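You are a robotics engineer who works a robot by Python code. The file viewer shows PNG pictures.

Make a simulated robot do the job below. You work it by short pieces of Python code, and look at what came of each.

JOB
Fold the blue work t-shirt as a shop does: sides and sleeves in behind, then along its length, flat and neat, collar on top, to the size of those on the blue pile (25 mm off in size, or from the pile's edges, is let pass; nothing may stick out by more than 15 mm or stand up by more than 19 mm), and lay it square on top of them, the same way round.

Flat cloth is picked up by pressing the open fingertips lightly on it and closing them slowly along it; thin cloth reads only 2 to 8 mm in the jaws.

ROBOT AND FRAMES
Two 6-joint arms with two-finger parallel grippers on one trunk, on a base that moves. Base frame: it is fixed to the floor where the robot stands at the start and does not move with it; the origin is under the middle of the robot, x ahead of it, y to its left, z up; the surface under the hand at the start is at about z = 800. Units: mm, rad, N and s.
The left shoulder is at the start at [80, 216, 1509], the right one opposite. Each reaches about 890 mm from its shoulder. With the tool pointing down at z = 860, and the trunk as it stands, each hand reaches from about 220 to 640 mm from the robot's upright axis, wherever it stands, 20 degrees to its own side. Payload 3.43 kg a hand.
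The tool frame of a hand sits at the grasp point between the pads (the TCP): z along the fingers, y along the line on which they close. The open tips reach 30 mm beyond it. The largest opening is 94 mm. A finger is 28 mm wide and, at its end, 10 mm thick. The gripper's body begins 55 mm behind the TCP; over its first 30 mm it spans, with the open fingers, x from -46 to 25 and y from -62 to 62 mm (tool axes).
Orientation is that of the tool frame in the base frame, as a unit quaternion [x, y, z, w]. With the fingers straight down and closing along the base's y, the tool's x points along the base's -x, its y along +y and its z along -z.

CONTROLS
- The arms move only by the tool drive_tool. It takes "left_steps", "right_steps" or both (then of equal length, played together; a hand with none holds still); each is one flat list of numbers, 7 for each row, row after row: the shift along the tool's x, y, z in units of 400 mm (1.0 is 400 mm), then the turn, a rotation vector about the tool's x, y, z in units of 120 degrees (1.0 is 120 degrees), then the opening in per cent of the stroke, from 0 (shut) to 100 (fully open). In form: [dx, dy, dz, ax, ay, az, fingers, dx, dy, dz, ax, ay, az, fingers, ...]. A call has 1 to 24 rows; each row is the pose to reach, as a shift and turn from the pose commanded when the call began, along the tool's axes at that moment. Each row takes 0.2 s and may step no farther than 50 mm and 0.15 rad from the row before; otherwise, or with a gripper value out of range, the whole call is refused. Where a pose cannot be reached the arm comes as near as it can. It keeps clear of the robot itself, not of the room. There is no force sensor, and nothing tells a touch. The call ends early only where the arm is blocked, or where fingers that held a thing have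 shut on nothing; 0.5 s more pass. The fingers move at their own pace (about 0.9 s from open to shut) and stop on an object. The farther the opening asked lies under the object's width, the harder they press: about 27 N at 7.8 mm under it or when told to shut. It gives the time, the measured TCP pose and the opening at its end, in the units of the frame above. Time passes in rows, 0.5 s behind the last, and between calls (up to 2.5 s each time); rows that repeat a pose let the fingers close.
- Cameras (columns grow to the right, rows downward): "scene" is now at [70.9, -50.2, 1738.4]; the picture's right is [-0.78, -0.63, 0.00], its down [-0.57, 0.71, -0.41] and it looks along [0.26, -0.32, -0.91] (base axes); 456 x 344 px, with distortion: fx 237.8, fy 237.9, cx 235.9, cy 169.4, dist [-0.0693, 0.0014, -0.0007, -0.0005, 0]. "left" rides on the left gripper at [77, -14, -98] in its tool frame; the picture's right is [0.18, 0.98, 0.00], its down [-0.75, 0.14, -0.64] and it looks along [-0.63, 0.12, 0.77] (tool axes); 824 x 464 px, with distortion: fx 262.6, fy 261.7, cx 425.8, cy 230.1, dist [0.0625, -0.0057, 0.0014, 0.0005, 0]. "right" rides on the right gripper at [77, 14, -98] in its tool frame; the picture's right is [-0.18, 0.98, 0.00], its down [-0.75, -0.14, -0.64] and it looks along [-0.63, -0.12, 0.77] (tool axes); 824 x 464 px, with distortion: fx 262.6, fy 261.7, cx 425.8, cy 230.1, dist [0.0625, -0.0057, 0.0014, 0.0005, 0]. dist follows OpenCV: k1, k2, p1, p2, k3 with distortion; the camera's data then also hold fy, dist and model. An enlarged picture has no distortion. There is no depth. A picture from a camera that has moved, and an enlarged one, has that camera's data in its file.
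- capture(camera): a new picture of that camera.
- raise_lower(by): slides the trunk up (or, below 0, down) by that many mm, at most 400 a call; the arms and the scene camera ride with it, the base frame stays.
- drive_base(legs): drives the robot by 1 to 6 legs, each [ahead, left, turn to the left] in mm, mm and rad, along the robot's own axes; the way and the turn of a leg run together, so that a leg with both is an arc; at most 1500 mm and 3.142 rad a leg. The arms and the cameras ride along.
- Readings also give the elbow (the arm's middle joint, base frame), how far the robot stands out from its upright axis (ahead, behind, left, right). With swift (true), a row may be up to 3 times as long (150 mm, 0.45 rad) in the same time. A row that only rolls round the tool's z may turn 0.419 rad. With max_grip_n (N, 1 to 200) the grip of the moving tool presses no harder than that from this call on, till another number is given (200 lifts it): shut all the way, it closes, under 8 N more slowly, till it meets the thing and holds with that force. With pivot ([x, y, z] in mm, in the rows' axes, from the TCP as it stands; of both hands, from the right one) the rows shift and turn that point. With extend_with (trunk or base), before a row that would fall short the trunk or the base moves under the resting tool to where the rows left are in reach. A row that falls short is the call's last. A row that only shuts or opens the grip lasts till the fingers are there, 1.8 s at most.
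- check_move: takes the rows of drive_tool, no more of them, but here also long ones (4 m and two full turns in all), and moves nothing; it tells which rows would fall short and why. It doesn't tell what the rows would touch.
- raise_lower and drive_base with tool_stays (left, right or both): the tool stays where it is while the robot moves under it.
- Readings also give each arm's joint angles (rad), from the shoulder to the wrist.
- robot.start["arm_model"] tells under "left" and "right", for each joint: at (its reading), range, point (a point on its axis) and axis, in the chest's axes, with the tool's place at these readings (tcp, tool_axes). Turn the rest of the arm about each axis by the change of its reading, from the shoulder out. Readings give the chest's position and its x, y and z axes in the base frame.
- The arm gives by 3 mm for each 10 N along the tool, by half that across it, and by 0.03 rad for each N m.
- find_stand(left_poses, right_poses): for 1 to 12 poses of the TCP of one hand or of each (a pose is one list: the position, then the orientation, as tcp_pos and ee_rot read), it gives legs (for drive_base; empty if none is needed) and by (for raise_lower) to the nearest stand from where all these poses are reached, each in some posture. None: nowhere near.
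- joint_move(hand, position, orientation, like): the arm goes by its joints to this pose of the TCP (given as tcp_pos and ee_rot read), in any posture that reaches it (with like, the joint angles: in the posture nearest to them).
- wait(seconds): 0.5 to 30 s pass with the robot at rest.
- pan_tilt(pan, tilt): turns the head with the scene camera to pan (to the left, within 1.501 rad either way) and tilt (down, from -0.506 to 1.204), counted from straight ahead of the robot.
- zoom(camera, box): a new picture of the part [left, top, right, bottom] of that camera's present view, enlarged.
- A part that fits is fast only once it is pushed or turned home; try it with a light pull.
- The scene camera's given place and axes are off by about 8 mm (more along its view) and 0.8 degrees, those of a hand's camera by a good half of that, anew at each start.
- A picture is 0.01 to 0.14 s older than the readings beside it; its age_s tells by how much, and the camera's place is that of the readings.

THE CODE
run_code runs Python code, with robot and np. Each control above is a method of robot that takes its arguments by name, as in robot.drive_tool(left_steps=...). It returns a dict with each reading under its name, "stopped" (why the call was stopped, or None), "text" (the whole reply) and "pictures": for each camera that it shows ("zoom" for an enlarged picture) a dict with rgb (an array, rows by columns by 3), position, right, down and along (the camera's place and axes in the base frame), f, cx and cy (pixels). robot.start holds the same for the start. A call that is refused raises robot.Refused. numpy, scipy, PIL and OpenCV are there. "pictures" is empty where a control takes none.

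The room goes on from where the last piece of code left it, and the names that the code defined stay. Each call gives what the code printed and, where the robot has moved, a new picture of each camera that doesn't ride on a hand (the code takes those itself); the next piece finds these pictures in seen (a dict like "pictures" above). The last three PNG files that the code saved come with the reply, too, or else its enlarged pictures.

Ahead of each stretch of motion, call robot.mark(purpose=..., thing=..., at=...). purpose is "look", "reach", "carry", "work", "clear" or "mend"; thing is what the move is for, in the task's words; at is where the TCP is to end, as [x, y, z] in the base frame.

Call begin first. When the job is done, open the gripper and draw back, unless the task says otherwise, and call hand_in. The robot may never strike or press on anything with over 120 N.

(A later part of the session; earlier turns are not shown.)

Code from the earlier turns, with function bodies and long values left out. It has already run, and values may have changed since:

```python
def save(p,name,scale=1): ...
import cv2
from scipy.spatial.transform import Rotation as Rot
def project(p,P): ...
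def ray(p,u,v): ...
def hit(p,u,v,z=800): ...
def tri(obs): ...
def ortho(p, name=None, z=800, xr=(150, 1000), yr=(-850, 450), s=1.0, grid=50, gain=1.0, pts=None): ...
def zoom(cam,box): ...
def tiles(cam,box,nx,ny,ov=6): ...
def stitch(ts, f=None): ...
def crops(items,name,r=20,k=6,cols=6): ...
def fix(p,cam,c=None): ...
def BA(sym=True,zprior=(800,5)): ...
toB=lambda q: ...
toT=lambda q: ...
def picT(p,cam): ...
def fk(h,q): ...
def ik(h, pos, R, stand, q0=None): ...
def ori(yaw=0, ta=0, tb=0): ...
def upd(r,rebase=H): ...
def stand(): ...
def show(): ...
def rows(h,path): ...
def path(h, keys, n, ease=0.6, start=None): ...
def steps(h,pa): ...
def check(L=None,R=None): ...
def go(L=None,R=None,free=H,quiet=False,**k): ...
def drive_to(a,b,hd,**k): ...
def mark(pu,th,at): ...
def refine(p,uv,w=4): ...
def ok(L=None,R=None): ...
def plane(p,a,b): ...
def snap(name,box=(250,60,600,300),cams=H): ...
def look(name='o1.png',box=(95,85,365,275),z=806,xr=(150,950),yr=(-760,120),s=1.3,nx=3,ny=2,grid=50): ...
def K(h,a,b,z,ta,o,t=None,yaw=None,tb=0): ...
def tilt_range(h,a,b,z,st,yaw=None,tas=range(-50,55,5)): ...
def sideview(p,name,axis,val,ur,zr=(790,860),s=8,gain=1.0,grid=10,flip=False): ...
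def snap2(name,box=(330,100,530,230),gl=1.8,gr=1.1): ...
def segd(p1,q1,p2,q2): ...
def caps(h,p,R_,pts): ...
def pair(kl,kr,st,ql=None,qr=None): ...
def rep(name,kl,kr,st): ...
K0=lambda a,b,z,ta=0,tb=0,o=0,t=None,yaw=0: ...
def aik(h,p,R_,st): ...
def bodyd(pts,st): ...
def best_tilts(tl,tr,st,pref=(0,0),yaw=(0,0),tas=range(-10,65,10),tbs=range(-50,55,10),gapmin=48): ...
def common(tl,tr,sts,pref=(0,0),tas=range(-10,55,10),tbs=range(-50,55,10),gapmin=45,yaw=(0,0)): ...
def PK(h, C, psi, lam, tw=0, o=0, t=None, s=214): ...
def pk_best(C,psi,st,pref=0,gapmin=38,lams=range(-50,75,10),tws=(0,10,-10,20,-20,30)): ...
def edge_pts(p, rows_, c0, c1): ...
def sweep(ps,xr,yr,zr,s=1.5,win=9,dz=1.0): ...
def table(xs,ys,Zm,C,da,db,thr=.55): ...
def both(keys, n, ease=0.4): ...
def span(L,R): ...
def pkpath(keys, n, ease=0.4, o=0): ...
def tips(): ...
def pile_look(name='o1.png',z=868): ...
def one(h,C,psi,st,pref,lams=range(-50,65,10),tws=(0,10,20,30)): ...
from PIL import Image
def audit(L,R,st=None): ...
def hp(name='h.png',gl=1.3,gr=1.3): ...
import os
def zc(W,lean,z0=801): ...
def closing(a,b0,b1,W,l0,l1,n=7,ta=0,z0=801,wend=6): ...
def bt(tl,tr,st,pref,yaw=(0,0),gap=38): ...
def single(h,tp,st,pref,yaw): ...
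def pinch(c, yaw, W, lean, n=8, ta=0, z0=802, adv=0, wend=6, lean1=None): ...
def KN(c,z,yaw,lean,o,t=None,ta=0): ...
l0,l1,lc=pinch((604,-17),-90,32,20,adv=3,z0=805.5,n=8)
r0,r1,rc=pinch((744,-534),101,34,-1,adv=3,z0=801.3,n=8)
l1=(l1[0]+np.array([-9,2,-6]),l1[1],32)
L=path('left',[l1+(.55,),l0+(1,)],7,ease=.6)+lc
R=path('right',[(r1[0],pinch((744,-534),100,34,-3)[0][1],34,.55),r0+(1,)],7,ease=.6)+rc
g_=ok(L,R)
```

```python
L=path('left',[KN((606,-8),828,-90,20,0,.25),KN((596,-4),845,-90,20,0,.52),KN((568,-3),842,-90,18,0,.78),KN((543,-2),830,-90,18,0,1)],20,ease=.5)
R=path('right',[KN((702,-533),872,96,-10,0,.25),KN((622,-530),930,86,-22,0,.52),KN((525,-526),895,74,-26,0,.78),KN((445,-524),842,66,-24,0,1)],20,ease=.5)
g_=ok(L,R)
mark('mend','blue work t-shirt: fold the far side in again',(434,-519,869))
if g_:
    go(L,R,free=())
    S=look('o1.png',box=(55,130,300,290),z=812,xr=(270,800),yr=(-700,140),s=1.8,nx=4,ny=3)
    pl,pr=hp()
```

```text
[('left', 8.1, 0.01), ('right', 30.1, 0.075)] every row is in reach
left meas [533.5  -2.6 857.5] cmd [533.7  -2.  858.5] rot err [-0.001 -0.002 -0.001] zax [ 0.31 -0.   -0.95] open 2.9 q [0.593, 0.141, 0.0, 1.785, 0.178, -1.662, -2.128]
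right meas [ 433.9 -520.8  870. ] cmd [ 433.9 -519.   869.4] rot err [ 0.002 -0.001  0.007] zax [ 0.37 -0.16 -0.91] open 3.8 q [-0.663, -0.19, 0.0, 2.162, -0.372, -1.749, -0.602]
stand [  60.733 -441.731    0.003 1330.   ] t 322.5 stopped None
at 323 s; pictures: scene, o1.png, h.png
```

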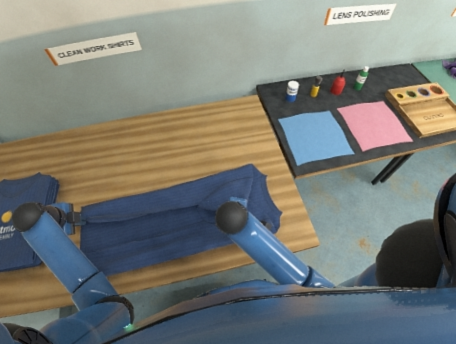

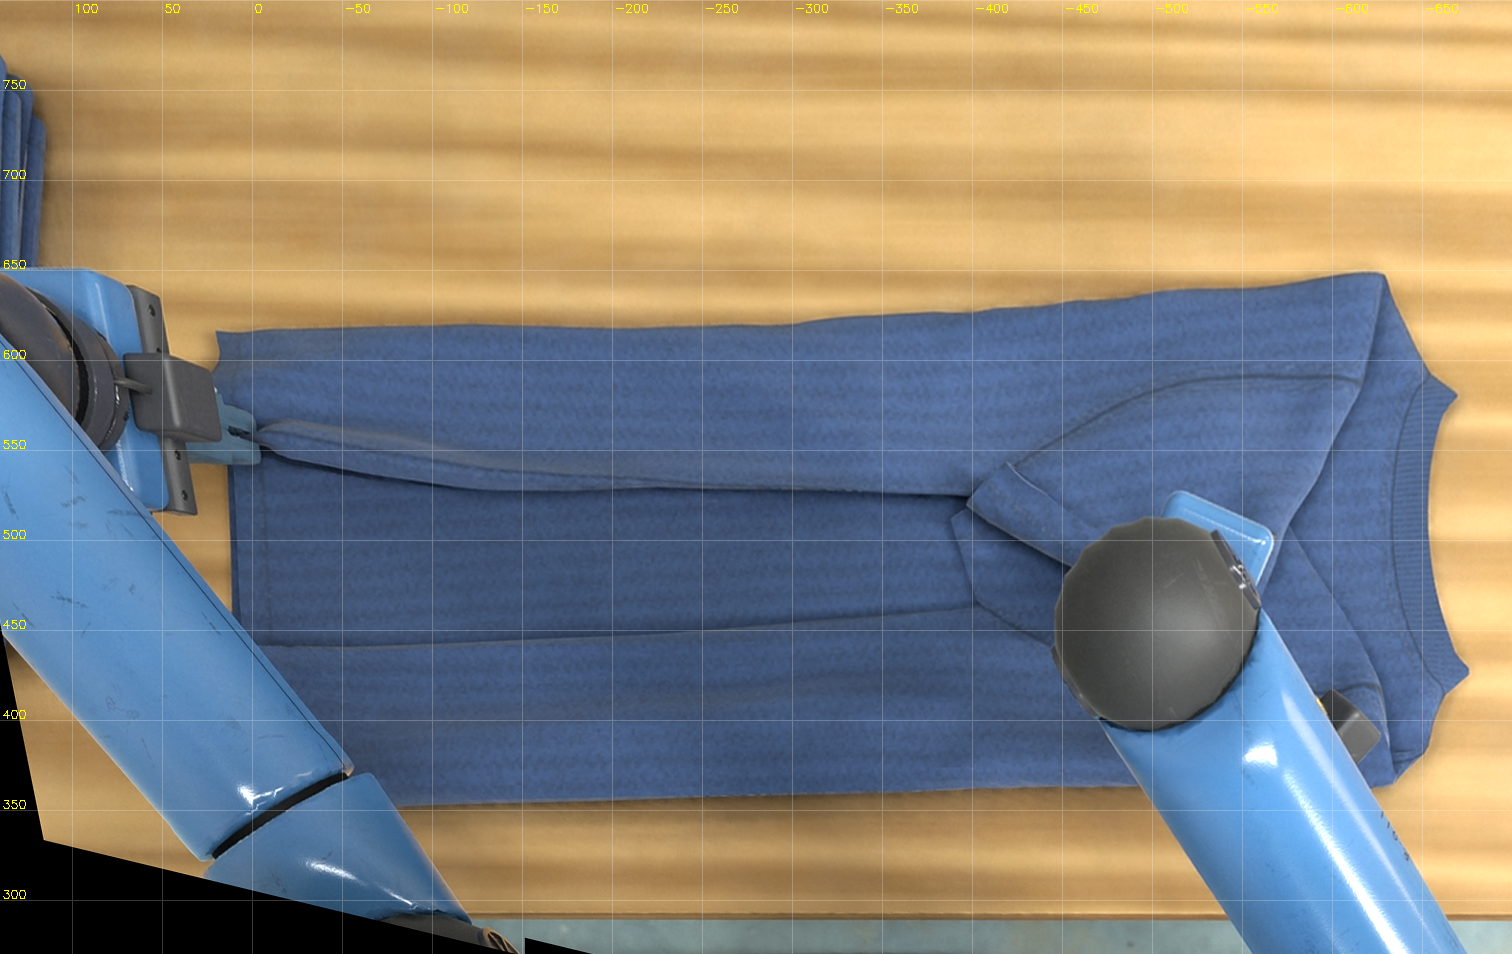

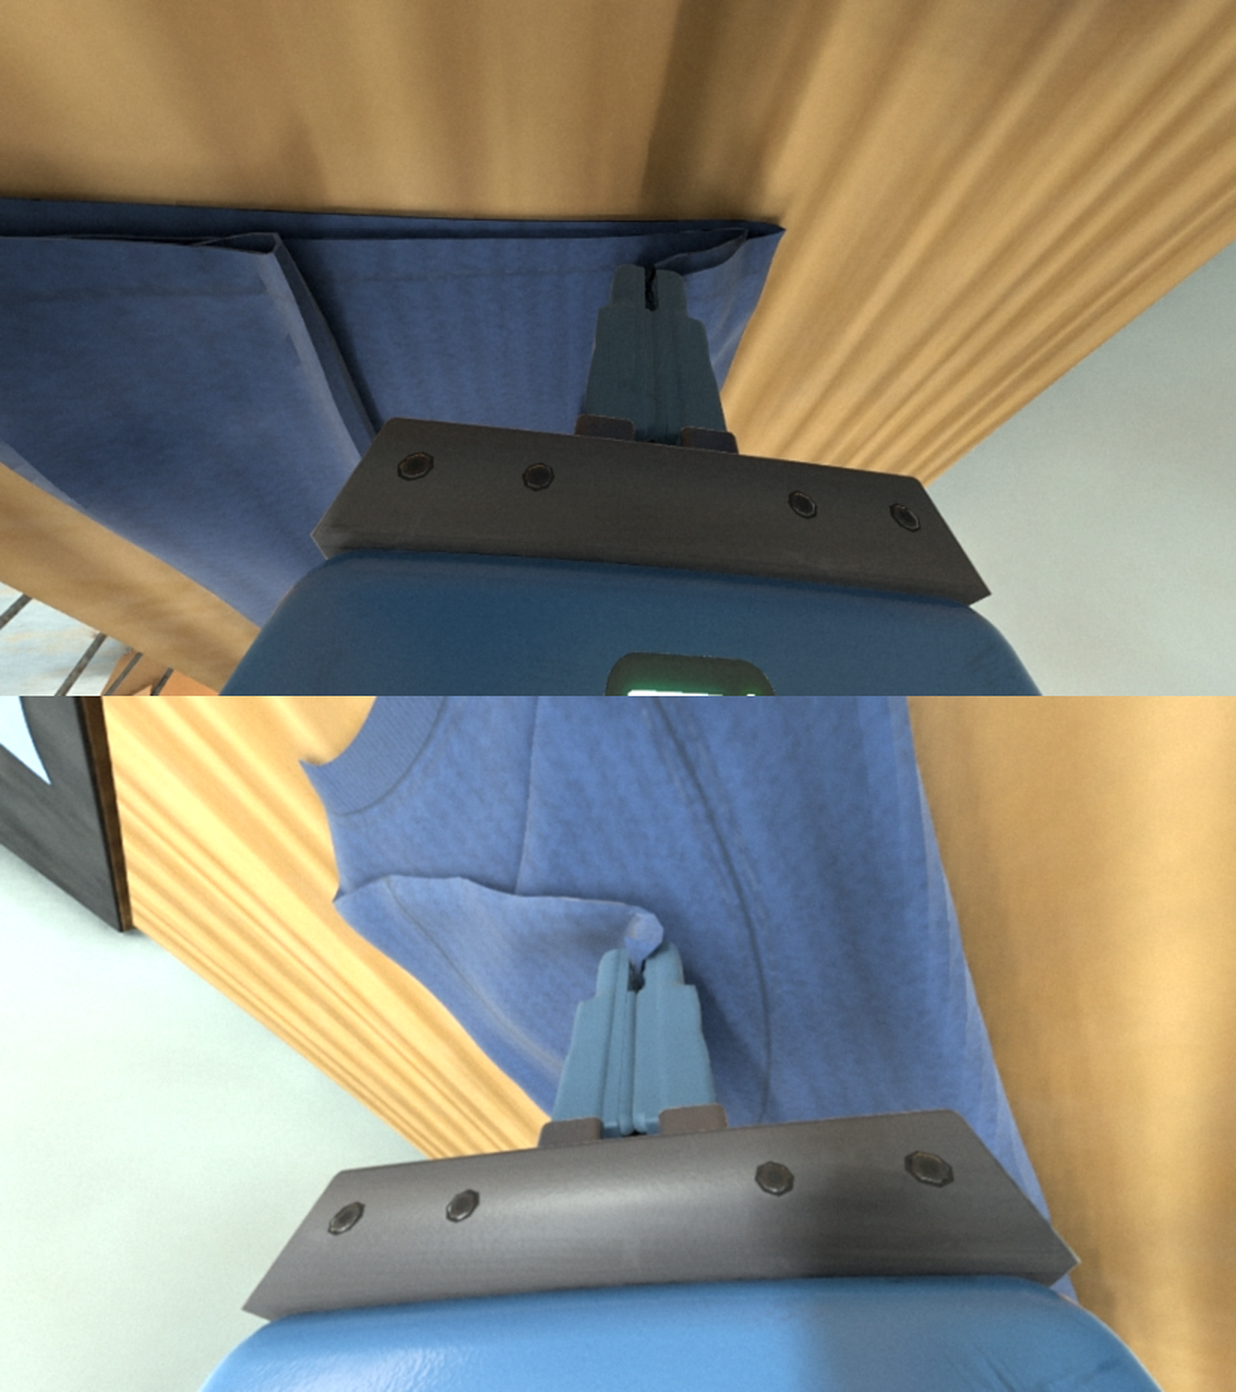

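```python
L=path('left',[KN((543,-2),814,-90,20,0,1)],6,ease=.6)
R=path('right',[KN((434,-518),832,65,-24,0,.55),KN((429,-515),818,64,-24,0,1)],6,ease=.6)
g_=ok(L,R)
if g_:
    go(L,R,free=())
    S=look('o1.png',box=(55,130,300,290),z=816,xr=(300,700),yr=(-700,60),s=2,nx=4,ny=3)
    zs=snap2('z.png',box=(300,60,560,240),gl=1.9,gr=1.3)
```

```text
[('left', 4.1, 0.009), ('right', 7.6, 0.009)] every row is in reach
left meas [532.   -2.4 841.3] cmd [532.7  -2.  842.2] rot err [-0.002 -0.002  0.008] zax [ 0.34  0.   -0.94] open 2.9 q [0.606, 0.112, 0.0, 1.763, 0.199, -1.583, -2.138]
right meas [ 417.5 -511.   845.1] cmd [ 418.  -509.7  845.4] rot err [-0.002 -0.     0.005] zax [ 0.37 -0.18 -0.91] open 3.8 q [-0.737, -0.216, 0.0, 2.105, -0.394, -1.714, -0.475]
stand [  60.733 -441.731    0.003 1330.   ] t 324.7 stopped None
at 326 s; pictures: scene, o1.png, z.png
```

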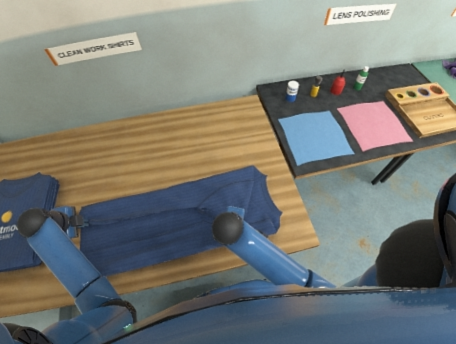

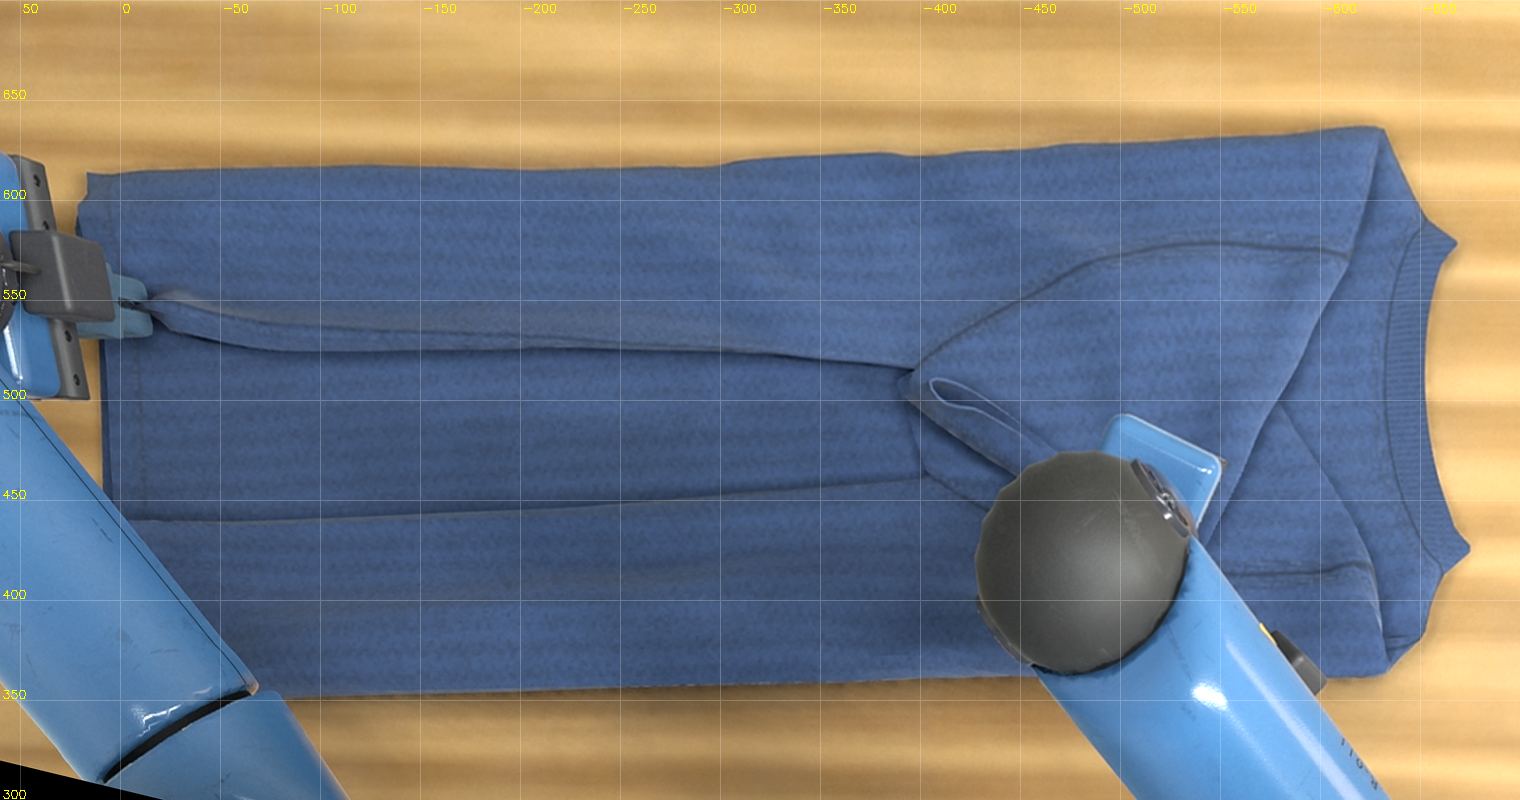

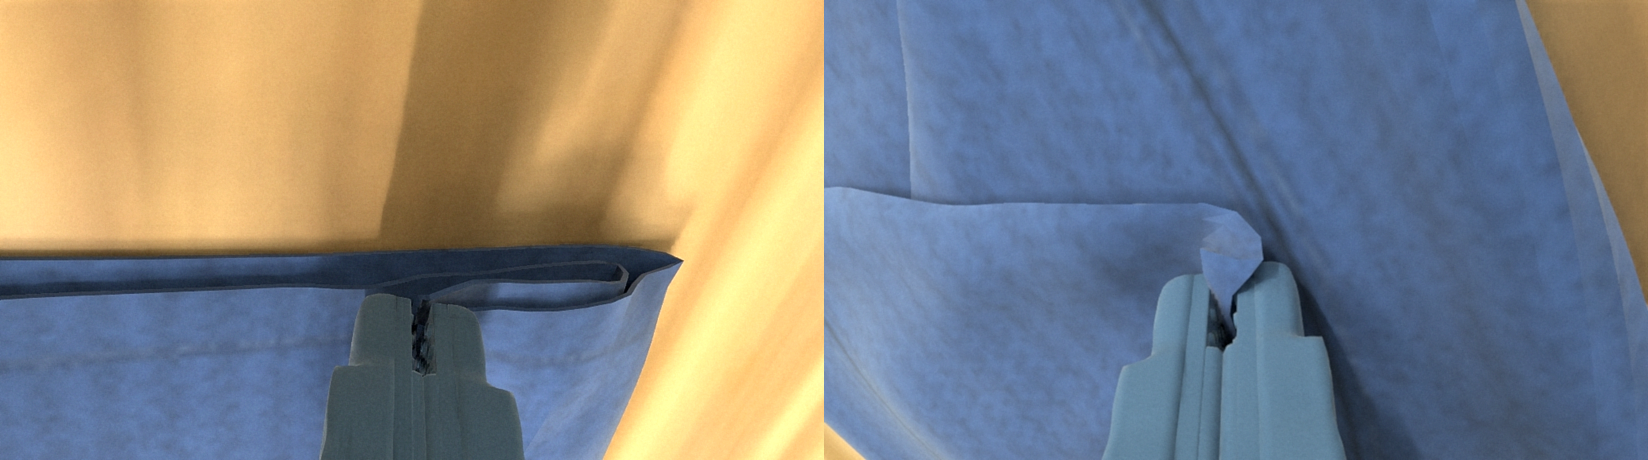

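```python
L=path('left',[KN((534,-2),817,-90,20,26,.35),KN((520,2),858,-88,16,32,.62),KN((490,20),880,-70,10,32,1)],14,ease=.3)
R=path('right',[KN((420,-511),822,64,-24,28,.35),KN((412,-508),862,64,-26,30,.62),KN((500,-450),882,64,-16,12,1)],14,ease=.3)
g_=ok(L,R)
mark('mend','blue work t-shirt: far sleeve corner, to lay it flat',(492,-446,911))
if g_:
    go(L,R)
    S=look('o1.png',box=(55,130,300,290),z=816,xr=(300,700),yr=(-700,60),s=2,nx=4,ny=3)
    pl,pr=hp(gl=1.6)
```

```text
[('left', 17.6, 0.07), ('right', 22.9, 0.037)] every row is in reach
left meas [484.4  17.8 908.7] cmd [485.1  18.2 909.5] rot err [ 0.002 -0.003  0.001] zax [ 0.17  0.06 -0.98] open 30.9 q [0.637, 0.164, 0.0, 1.948, 0.052, -1.941, -1.836]
right meas [ 492.  -447.4  910.7] cmd [ 492.6 -446.4  910.8] rot err [-0.004 -0.001  0.005] zax [ 0.25 -0.12 -0.96] open 11.8 q [-0.663, 0.145, 0.0, 1.963, -0.276, -1.97, -0.585]
stand [  60.733 -441.731    0.003 1330.   ] t 329.0 stopped None
at 329 s; pictures: scene, o1.png, h.png
```

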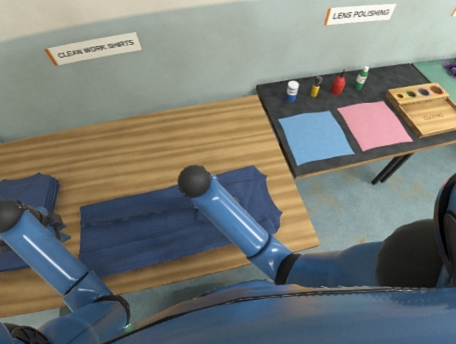

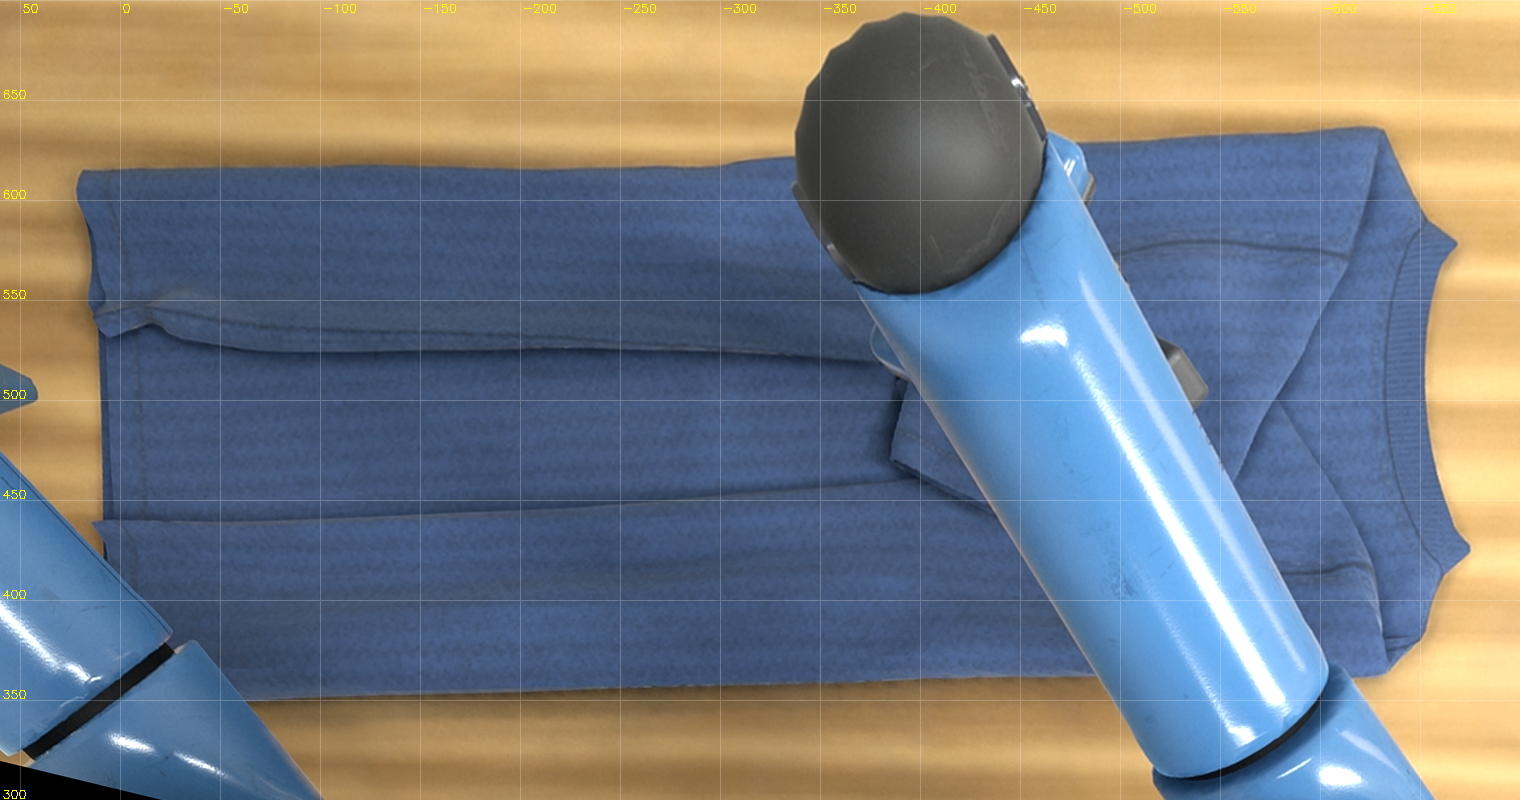

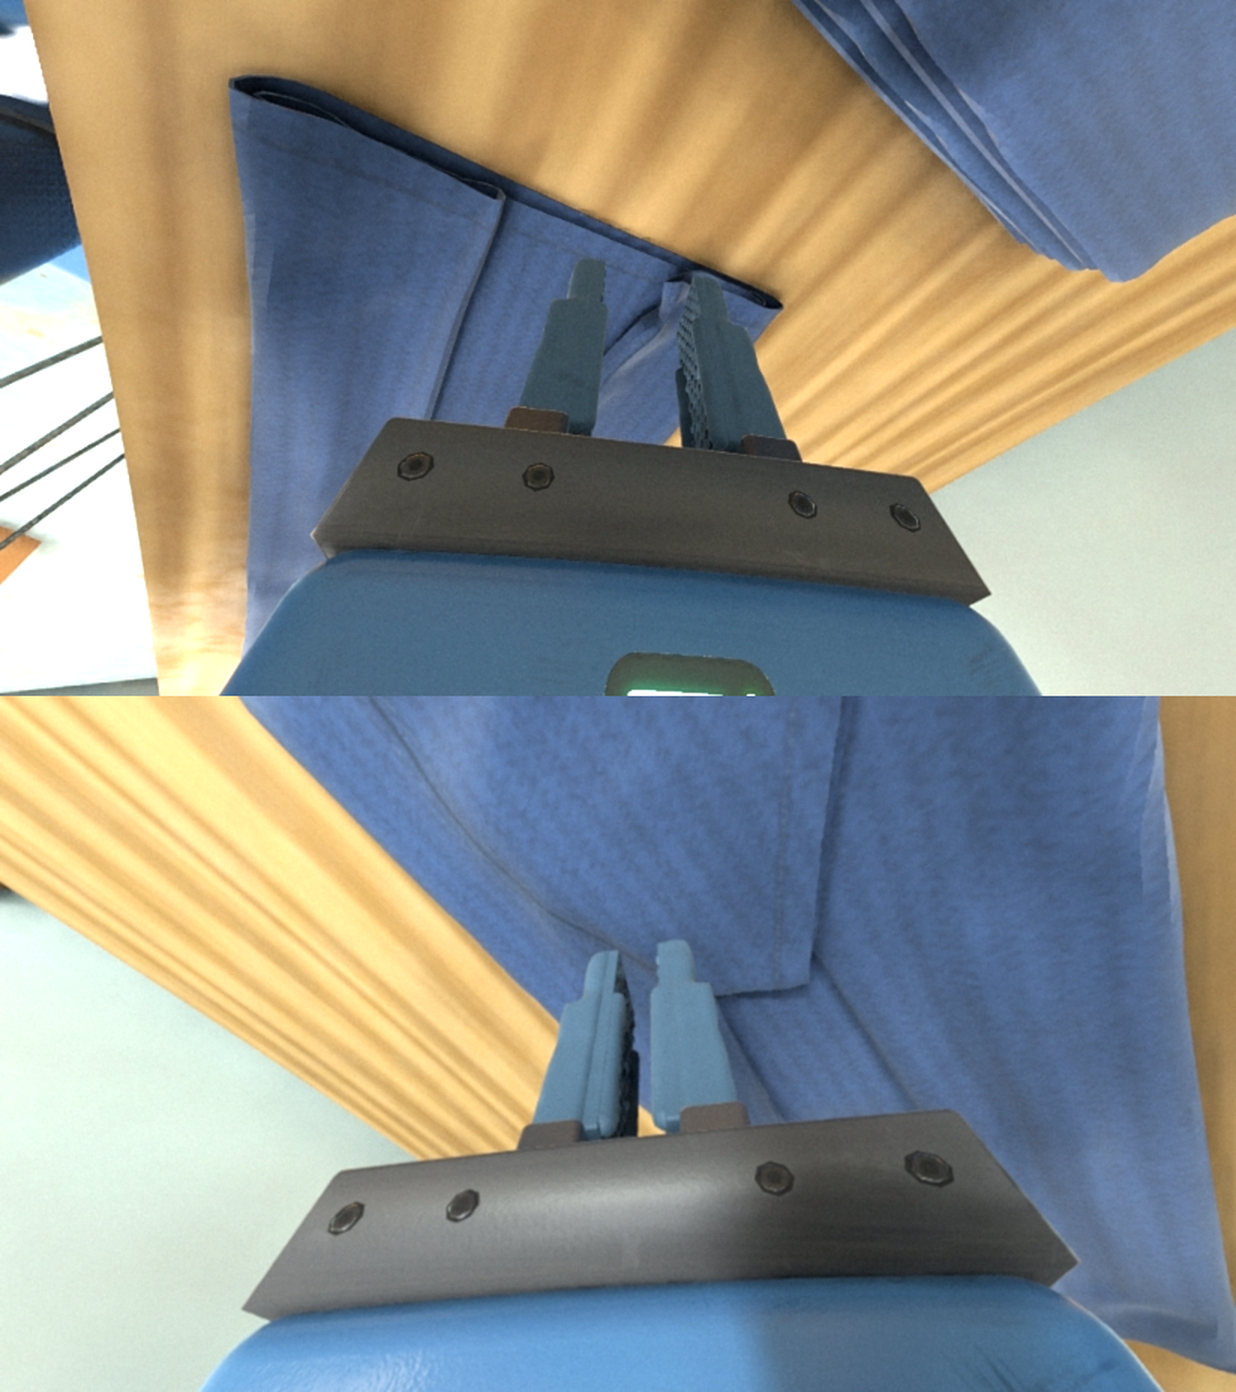

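```python
def feas(tl,tr,st,ll,lr):
    st=np.array(st,float);pl_=K0(*tl,*ll);pr_=K0(*tr,*lr);ol,or_=aik('left',pl_[0],pl_[1],st),aik('right',pr_[0],pr_[1],st)
    if not(ol and or_): return None
    g=min(segd(x[0],x[1],y[0],y[1])-x[2]-y[2] for x in caps('left',pl_[0],pl_[1],ol[1]) for y in caps('right',pr_[0],pr_[1],or_[1]))
    return round(float(ol[0]),2),round(float(or_[0]),2),int(g),int(bodyd(ol[1],st)),int(bodyd(or_[1],st))
hd=np.radians(25)
for a0,b0,ch in [(30,-160,1430),(30,-120,1430),(50,-120,1430),(50,-140,1410),(30,-100,1450),(50,-100,1440)]:
    st=(a0,b0,hd,ch);se=(a0,b0-520,hd,ch)
    print(st[:2],ch,'grip',feas((360,0,803),(598,4,803),st,(0,-5),(0,-5)),feas((360,-8,803),(598,-4,803),st,(0,-14),(0,-14)),
      'up',bt((366,-110,925),(605,-103,925),st,(0,0)),'end',feas((375,-628,806),(622,-622,806),se,(0,8),(0,8)),feas((375,-612,806),(622,-606,806),se,(0,20),(0,20)))
```

```text
(30, -160) 1430 grip (0.43, 0.22, 68, 224, 340) (0.45, 0.04, 68, 227, 364) up ((0, -10), (0, 0), 46) end (0.38, 0.57, 11, 189, 320) (0.31, 0.65, 1, 181, 318)
(30, -120) 1430 grip (0.44, 0.43, 58, 217, 325) (0.48, 0.25, 68, 223, 337) up ((0, 0), (0, 20), 39) end (0.39, 0.53, -7, 179, 316) (0.33, 0.6, -16, 169, 316)
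(50, -120) 1430 grip (0.43, 0.51, 60, 216, 308) (0.47, 0.37, 68, 222, 319) up ((0, -10), (0, 10), 41) end (0.37, 0.51, -6, 174, 299) (0.3, 0.58, -17, 165, 299)
(50, -140) 1410 grip (0.37, 0.46, 63, 220, 311) (0.4, 0.38, 68, 225, 321) up ((0, -10), (0, 10), 43) end (0.3, 0.46, -1, 180, 299) (0.23, 0.54, -14, 170, 298)
(30, -100) 1450 grip (0.51, 0.39, 56, 213, 324) (0.55, 0.22, 68, 219, 337) up ((0, -10), (0, 10), 42) end (0.48, 0.59, -7, 173, 318) (0.41, 0.65, -12, 164, 319)
(50, -100) 1440 grip (0.47, 0.52, 55, 212, 305) (0.52, 0.41, 66, 218, 315) up ((5, -20), (0, 0), 39) end (0.42, 0.53, -12, 168, 299) (0.34, 0.6, -21, 160, 300)
at 329 s; pictures: none, as the robot has not moved
```

```python
print(stand(),tips())
for a0,b0,hdg,ch in [(30,-700,25,1430),(30,-740,25,1430),(30,-780,25,1430),(30,-820,25,1430),(10,-760,25,1430),(50,-800,25,1430),(30,-780,25,1470),(30,-820,32,1430),(10,-760,18,1430)]:
    se=(a0,b0,np.radians(hdg),ch)
    print(se[:2],hdg,ch,'lay',feas((379,-610,820),(618,-602,820),se,(0,15),(0,15)),'pinch',feas((375,-630,806),(622,-624,806),se,(0,8),(0,8)),feas((375,-612,806),(622,-606,806),se,(0,20),(0,20)),'high',bt((378,-520,925),(617,-512,925),se,(0,0)))
```

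```text
[  60.73307462 -441.7313365     0.00276201 1330.        ] [array([489.42134156,  19.61514005, 879.17384511]), array([ 499.46424944, -451.13008533,  881.88272777])]
(30, -700) 25 1430 lay (0.3, 0.59, 9, 192, 317) pinch (0.38, 0.58, 19, 194, 322) (0.31, 0.67, 10, 186, 320) high ((5, 0), (0, 0), 67)
(30, -740) 25 1430 lay (0.31, 0.64, 25, 203, 323) pinch (0.38, 0.54, 36, 204, 329) (0.32, 0.58, 28, 196, 326) high ((5, 0), (0, 0), 78)
(30, -780) 25 1430 lay (0.32, 0.48, 42, 212, 332) pinch (0.38, 0.38, 53, 214, 340) (0.34, 0.43, 44, 207, 335) high ((5, 0), (0, 0), 81)
(30, -820) 25 1430 lay (0.34, 0.3, 57, 220, 345) pinch (0.39, 0.19, 70, 221, 355) (0.36, 0.26, 62, 216, 347) high ((5, 0), (5, 0), 71)
(10, -760) 25 1430 lay (0.33, 0.43, 33, 209, 345) pinch (0.39, 0.33, 45, 210, 353) (0.35, 0.37, 37, 203, 349) high ((5, 0), (0, 0), 81)
(50, -800) 25 1430 lay (0.32, 0.52, 51, 215, 320) pinch (0.37, 0.42, 61, 216, 328) (0.34, 0.48, 53, 209, 322) high ((5, 0), (0, 0), 81)
(30, -780) 25 1470 lay (0.44, 0.23, 57, 212, 345) pinch (0.51, 0.13, 72, 214, 358) (0.47, 0.17, 65, 207, 352) high ((0, 0), (5, 0), 59)
(30, -820) 32 1430 lay (0.36, 0.52, 50, 212, 337) pinch (0.41, 0.41, 61, 213, 345) (0.39, 0.47, 52, 207, 338) high ((5, 0), (0, 0), 81)
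(10, -760) 18 1430 lay (0.3, 0.21, 44, 217, 354) pinch (0.37, 0.1, 60, 218, 366) (0.32, 0.15, 51, 213, 361) high ((5, 0), (5, 0), 71)
at 329 s; pictures: none, as the robot has not moved
```

```python
for a0,b0,ch in [(55,-160,1430),(55,-175,1430),(55,-150,1440)]:
    st=(a0,b0,hd,ch)
    print(st[:2],ch,'grip',feas((360,0,803),(598,4,803),st,(0,-5),(0,-5)),feas((360,-8,803),(598,-4,803),st,(0,-14),(0,-14)))
    for x,h in((100,130),(130,160)):
        tl_,tr_=(366,-x-5,805+h),(605,-x+2,805+h)
        tl2,tr2=(374,-450,805+h),(613,-443,805+h)
        s2=(a0,b0-(445-x),hd,ch);s3=(55,-785,hd,ch)
        print('   ',x,h,bt(tl_,tr_,st,(0,0)),common(tl2,tr2,[np.array(s2),np.array(s3)],pref=(0,0),tas=range(-10,40,5),tbs=range(-30,45,5),gapmin=34),bt(tl2,tr2,s3,(0,0)))
```

```text
(55, -160) 1430 grip (0.42, 0.37, 68, 223, 317) (0.44, 0.18, 68, 227, 332)
    100 130 ((0, -10), (0, 0), 45) ((5, 0), (0, 5), 39) ((5, 0), (0, 10), 82)
    130 160 ((5, -10), (0, 20), 51) ((15, -15), (5, 5), 37) ((10, 0), (5, 0), 83)
(55, -175) 1430 grip (0.42, 0.29, 68, 226, 323) (0.43, 0.1, 68, 229, 342)
    100 130 ((0, -10), (0, 0), 52) ((5, 0), (0, 5), 45) ((5, 0), (0, 10), 82)
    130 160 ((5, -10), (5, 10), 41) ((15, -10), (5, 5), 37) ((10, 0), (5, 0), 83)
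(55, -150) 1440 grip (0.46, 0.37, 68, 222, 316) (0.48, 0.18, 68, 226, 331)
    100 130 ((0, -10), (0, 0), 45) ((5, -5), (5, 5), 43) ((5, 0), (0, 10), 82)
    130 160 ((5, -10), (0, 20), 47) ((15, -15), (5, 5), 35) ((5, 10), (5, 0), 74)
at 329 s; pictures: none, as the robot has not moved
```

```python
mark('reach','blue work t-shirt: hem corners, for the length fold',(360,10,910))
r=robot.raise_lower(by=100);upd(r)
s0=stand();S1=np.array([55,-168,hd])
def rebase_pose(k,s_new,s_old):
    Rz=Rot.from_euler('z',s_old[2]-s_new[2]).as_matrix()
    return (Rz@(k[0]-np.array([s_new[0],s_new[1],0]))+np.array([s_old[0],s_old[1],0]),Rz@k[1],k[2])
kr=rebase_pose(K0(598,12,884,0,-2,36,yaw=2),S1,s0)
L=path('left',[K0(360,10,880,0,-2,36,1,yaw=2)],15,ease=.35)
R=path('right',[kr+(1,)],15,ease=.35)
g_=ok(L,R);print(kr[0])
if g_:
    go(L,R,quiet=True)
    drive_to(55,-168,hd,tool_stays='left')
    print(tips())
    zl=zoom('left',(300,40,600,240));zr=zoom('right',(280,20,580,220));PL=picT(zl,'left');PR=picT(zr,'right')
    ims=[]
    for P,xr in ((PL,(325,455)),(PR,(520,650))):
        ortho(P,'a.png',z=808,xr=xr,yr=(-70,50),s=6,grid=10,gain=1.5);ims.append(np.array(Image.open('a.png')))
    Image.fromarray(np.hstack(ims)).save('o1.png');os.remove('a.png')
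    S=look('o2.png',box=(150,130,440,290),z=816,xr=(300,700),yr=(-700,60),s=2,nx=4,ny=3)
```

```text
[('left', 14.3, 0.114), ('right', 15.9, 0.138)] every row is in reach
[ 629.83119034 -505.41242951  913.98172481]
left meas [360.1  10.9 910.9] cmd [360.1  10.9 910.9] rot err [0. 0. 0.] zax [-0.   -0.04 -1.  ] open 33.8 q [-0.567, -0.072, 0.0, 1.918, 0.042, -1.841, 0.185]
right meas [597.5  13.4 914.4] cmd [597.5  13.4 914.4] rot err [0. 0. 0.] zax [-0.01 -0.03 -1.  ] open 36.8 q [-0.307, 0.468, 0.0, 1.211, -0.023, -1.705, 0.707]
stand [  55.167 -167.553    0.436 1428.9  ] t 340.6 stopped None
[array([360.03400952,   9.69972783, 880.9245483 ]), array([597.29371673,  12.43014017, 884.4168599 ])]
at 341 s; pictures: scene, o1.png, o2.png
```

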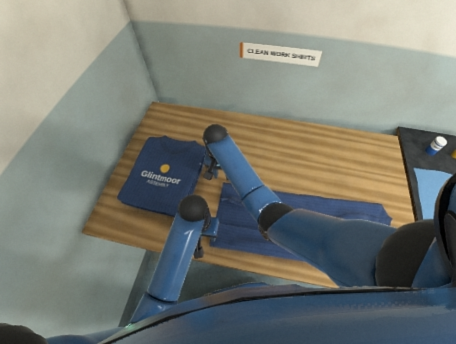

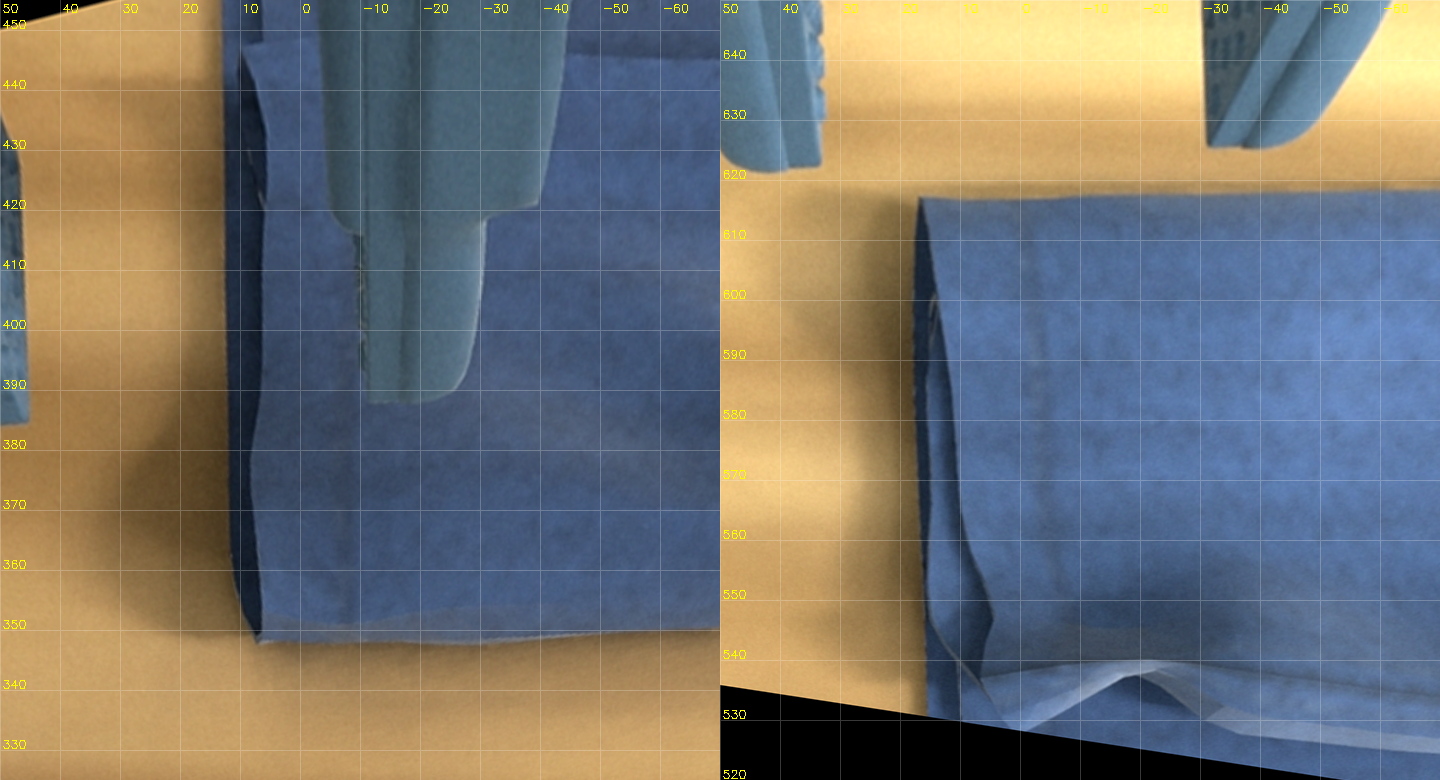

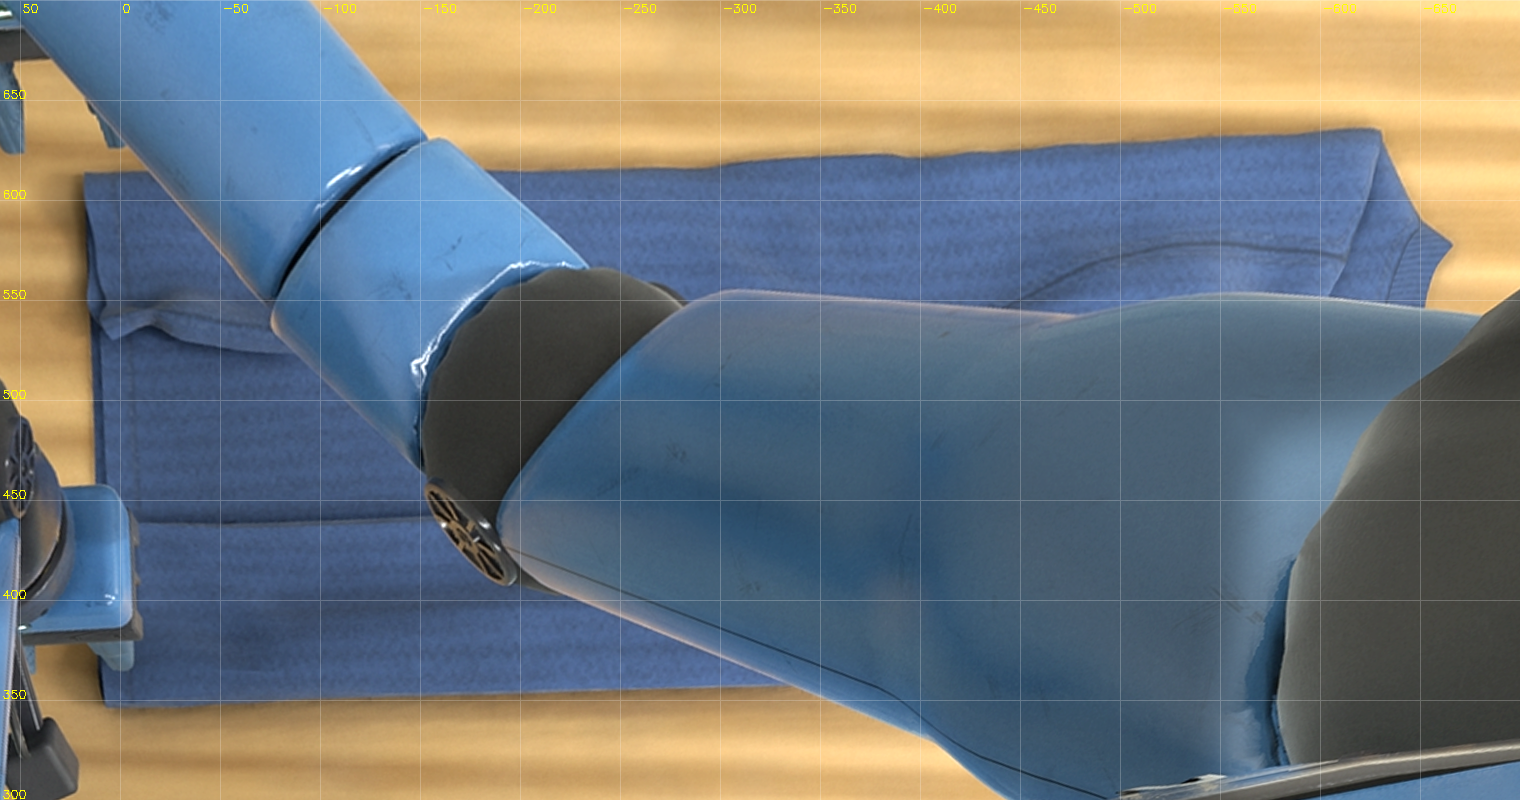

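```python
l0,l1,lc=pinch((363,-2),1.5,34,-5,adv=-8,z0=801,n=8,lean1=-13)
r0,r1,rc=pinch((598,3.5),1.5,34,-5,adv=-8,z0=801,n=8,lean1=-13)
L=path('left',[l1+(.55,),l0+(1,)],7,ease=.7)+lc
R=path('right',[r1+(.55,),r0+(1,)],7,ease=.7)+rc
g_=ok(L,R)
mark('reach','blue work t-shirt: hem corners, for the length fold',(363,-3,833))
if g_:
    go(L,R,free=())
    zs=snap2('z.png',gl=1.7,gr=1.4)
```

```text
[('left', 18.7, 0.023), ('right', 19.5, 0.023)] every row is in reach
left meas [363.2  -2.4 833.9] cmd [363.   -3.3 832.5] rot err [-0.002 -0.007  0.002] zax [ 0.01 -0.23 -0.97] open 4.2 q [-0.494, -0.082, 0.0, 1.672, 0.227, -1.564, 0.087]
right meas [597.9   3.4 833.3] cmd [598.    2.2 832.5] rot err [ 0.    -0.003  0.001] zax [ 0.01 -0.22 -0.97] open 4.2 q [-0.349, 0.611, 0.0, 0.689, -0.166, -1.457, 0.791]
stand [  54.434 -166.757    0.437 1428.9  ] t 343.8 stopped None
at 344 s; pictures: scene, z.png
```

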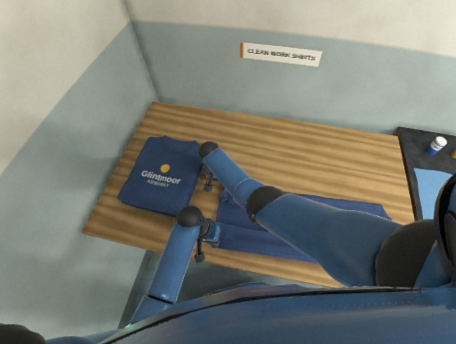

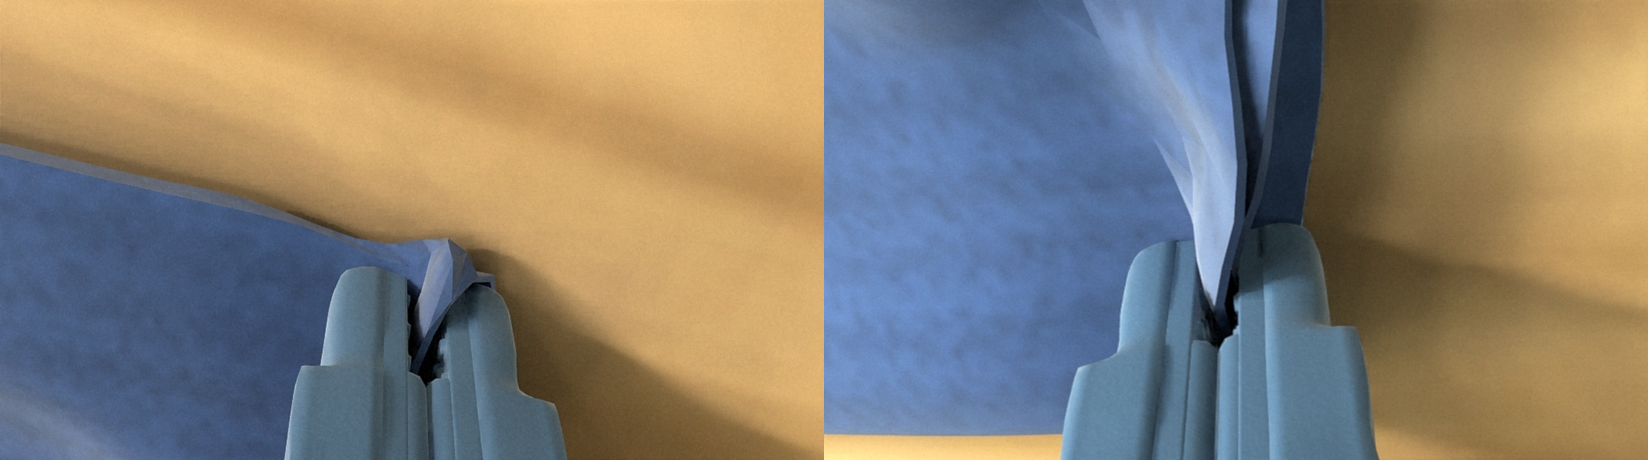

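```python
L=path('left',[K0(364,-28,842,0,-12,0,.28,yaw=1.5),K0(368,-135,952,5,-10,0,1,yaw=1.5)],11,ease=.5)
R=path('right',[K0(599,-22,842,0,-9,0,.28,yaw=1.5),K0(604,-128,952,4,6,0,1,yaw=1.5)],11,ease=.5)
g_=ok(L,R);print(audit(L,R)[-1])
mark('work','blue work t-shirt: fold along its length',(378,-612,850))
if g_:
    go(L,R,free=())
    pl,pr=hp()
```

```text
[('left', 27.4, 0.018), ('right', 28.2, 0.051)] every row is in reach
(np.float64(0.11), np.float64(0.1), 35)
left meas [ 364.8 -129.   981.5] cmd [ 365.4 -129.8  981.4] rot err [-0.004 -0.004  0.002] zax [ 0.09 -0.18 -0.98] open 4.0 q [-0.902, 0.031, 0.0, 2.023, 0.122, -1.89, 0.55]
right meas [ 601.4 -130.4  981.8] cmd [ 601.9 -131.1  981.8] rot err [-0.002  0.001  0.003] zax [ 0.07  0.1  -0.99] open 4.0 q [-0.01, 0.195, 0.0, 1.826, 0.066, -1.913, 0.449]
stand [  55.094 -166.451    0.436 1428.9  ] t 346.7 stopped None
at 347 s; pictures: scene, h.png
```

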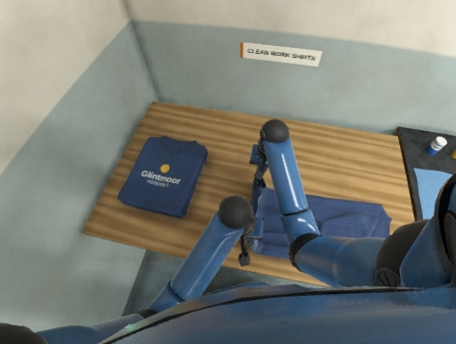

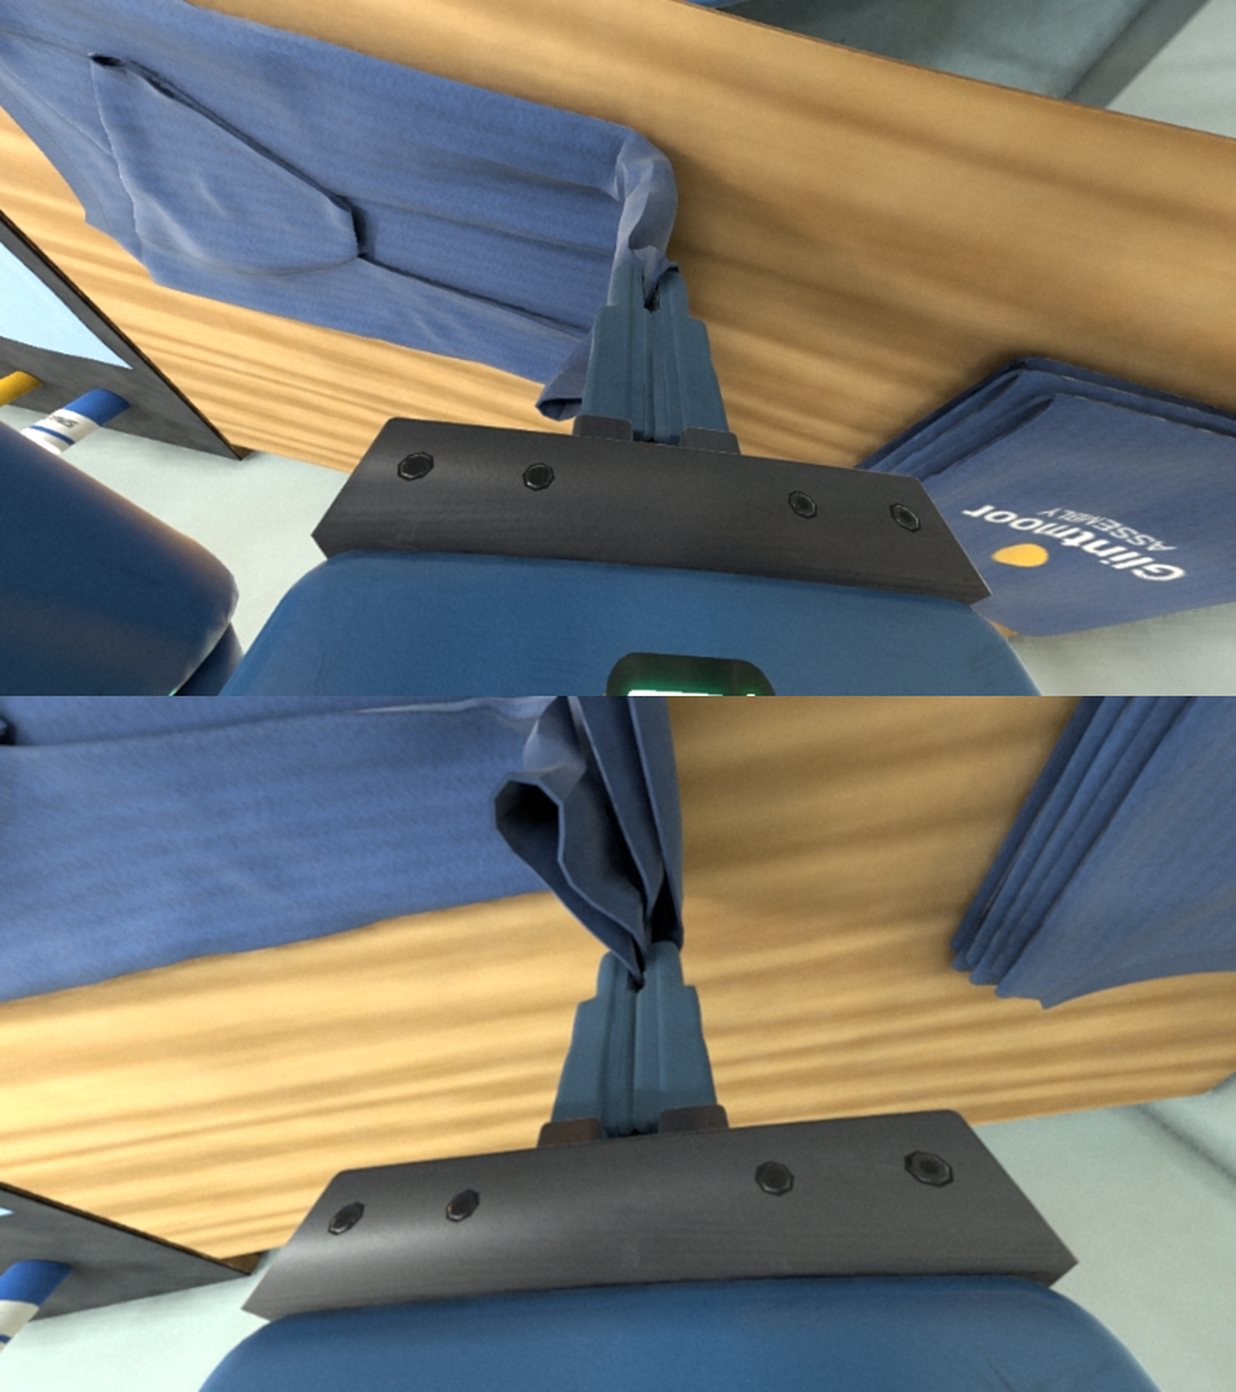

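```python
s=stand()
drive_to(s[0]+8,s[1]-312,s[2]);print(tips())
tl,tr=tips()
print([feas(tl,tr,(60,b_,hd,1429),(5,-10),(4,6)) for b_ in (-560,-640,-720,-785)])
pl,pr=hp()
```

```text
left meas [ 374.1 -441.2  981. ] cmd [ 374.1 -441.2  981. ] rot err [0. 0. 0.] zax [ 0.09 -0.17 -0.98] open 4.0 q [-0.902, 0.033, 0.0, 2.019, 0.12, -1.892, 0.55]
right meas [ 610.3 -442.5  981.8] cmd [ 610.3 -442.5  981.8] rot err [0. 0. 0.] zax [ 0.07  0.1  -0.99] open 4.0 q [-0.01, 0.195, 0.0, 1.824, 0.066, -1.913, 0.449]
stand [  63.766 -478.305    0.437 1428.9  ] t 350.2 stopped None
[array([ 376.79856784, -446.42570603,  951.57940616]), array([ 612.32105583, -439.44638908,  952.02380649])]
[(0.08, 0.15, 70, 218, 294), (0.04, 0.23, 73, 229, 305), (-0.0, 0.35, 73, 236, 324), (-0.03, 0.27, 73, 252, 347)]
at 351 s; pictures: scene, h.png
```

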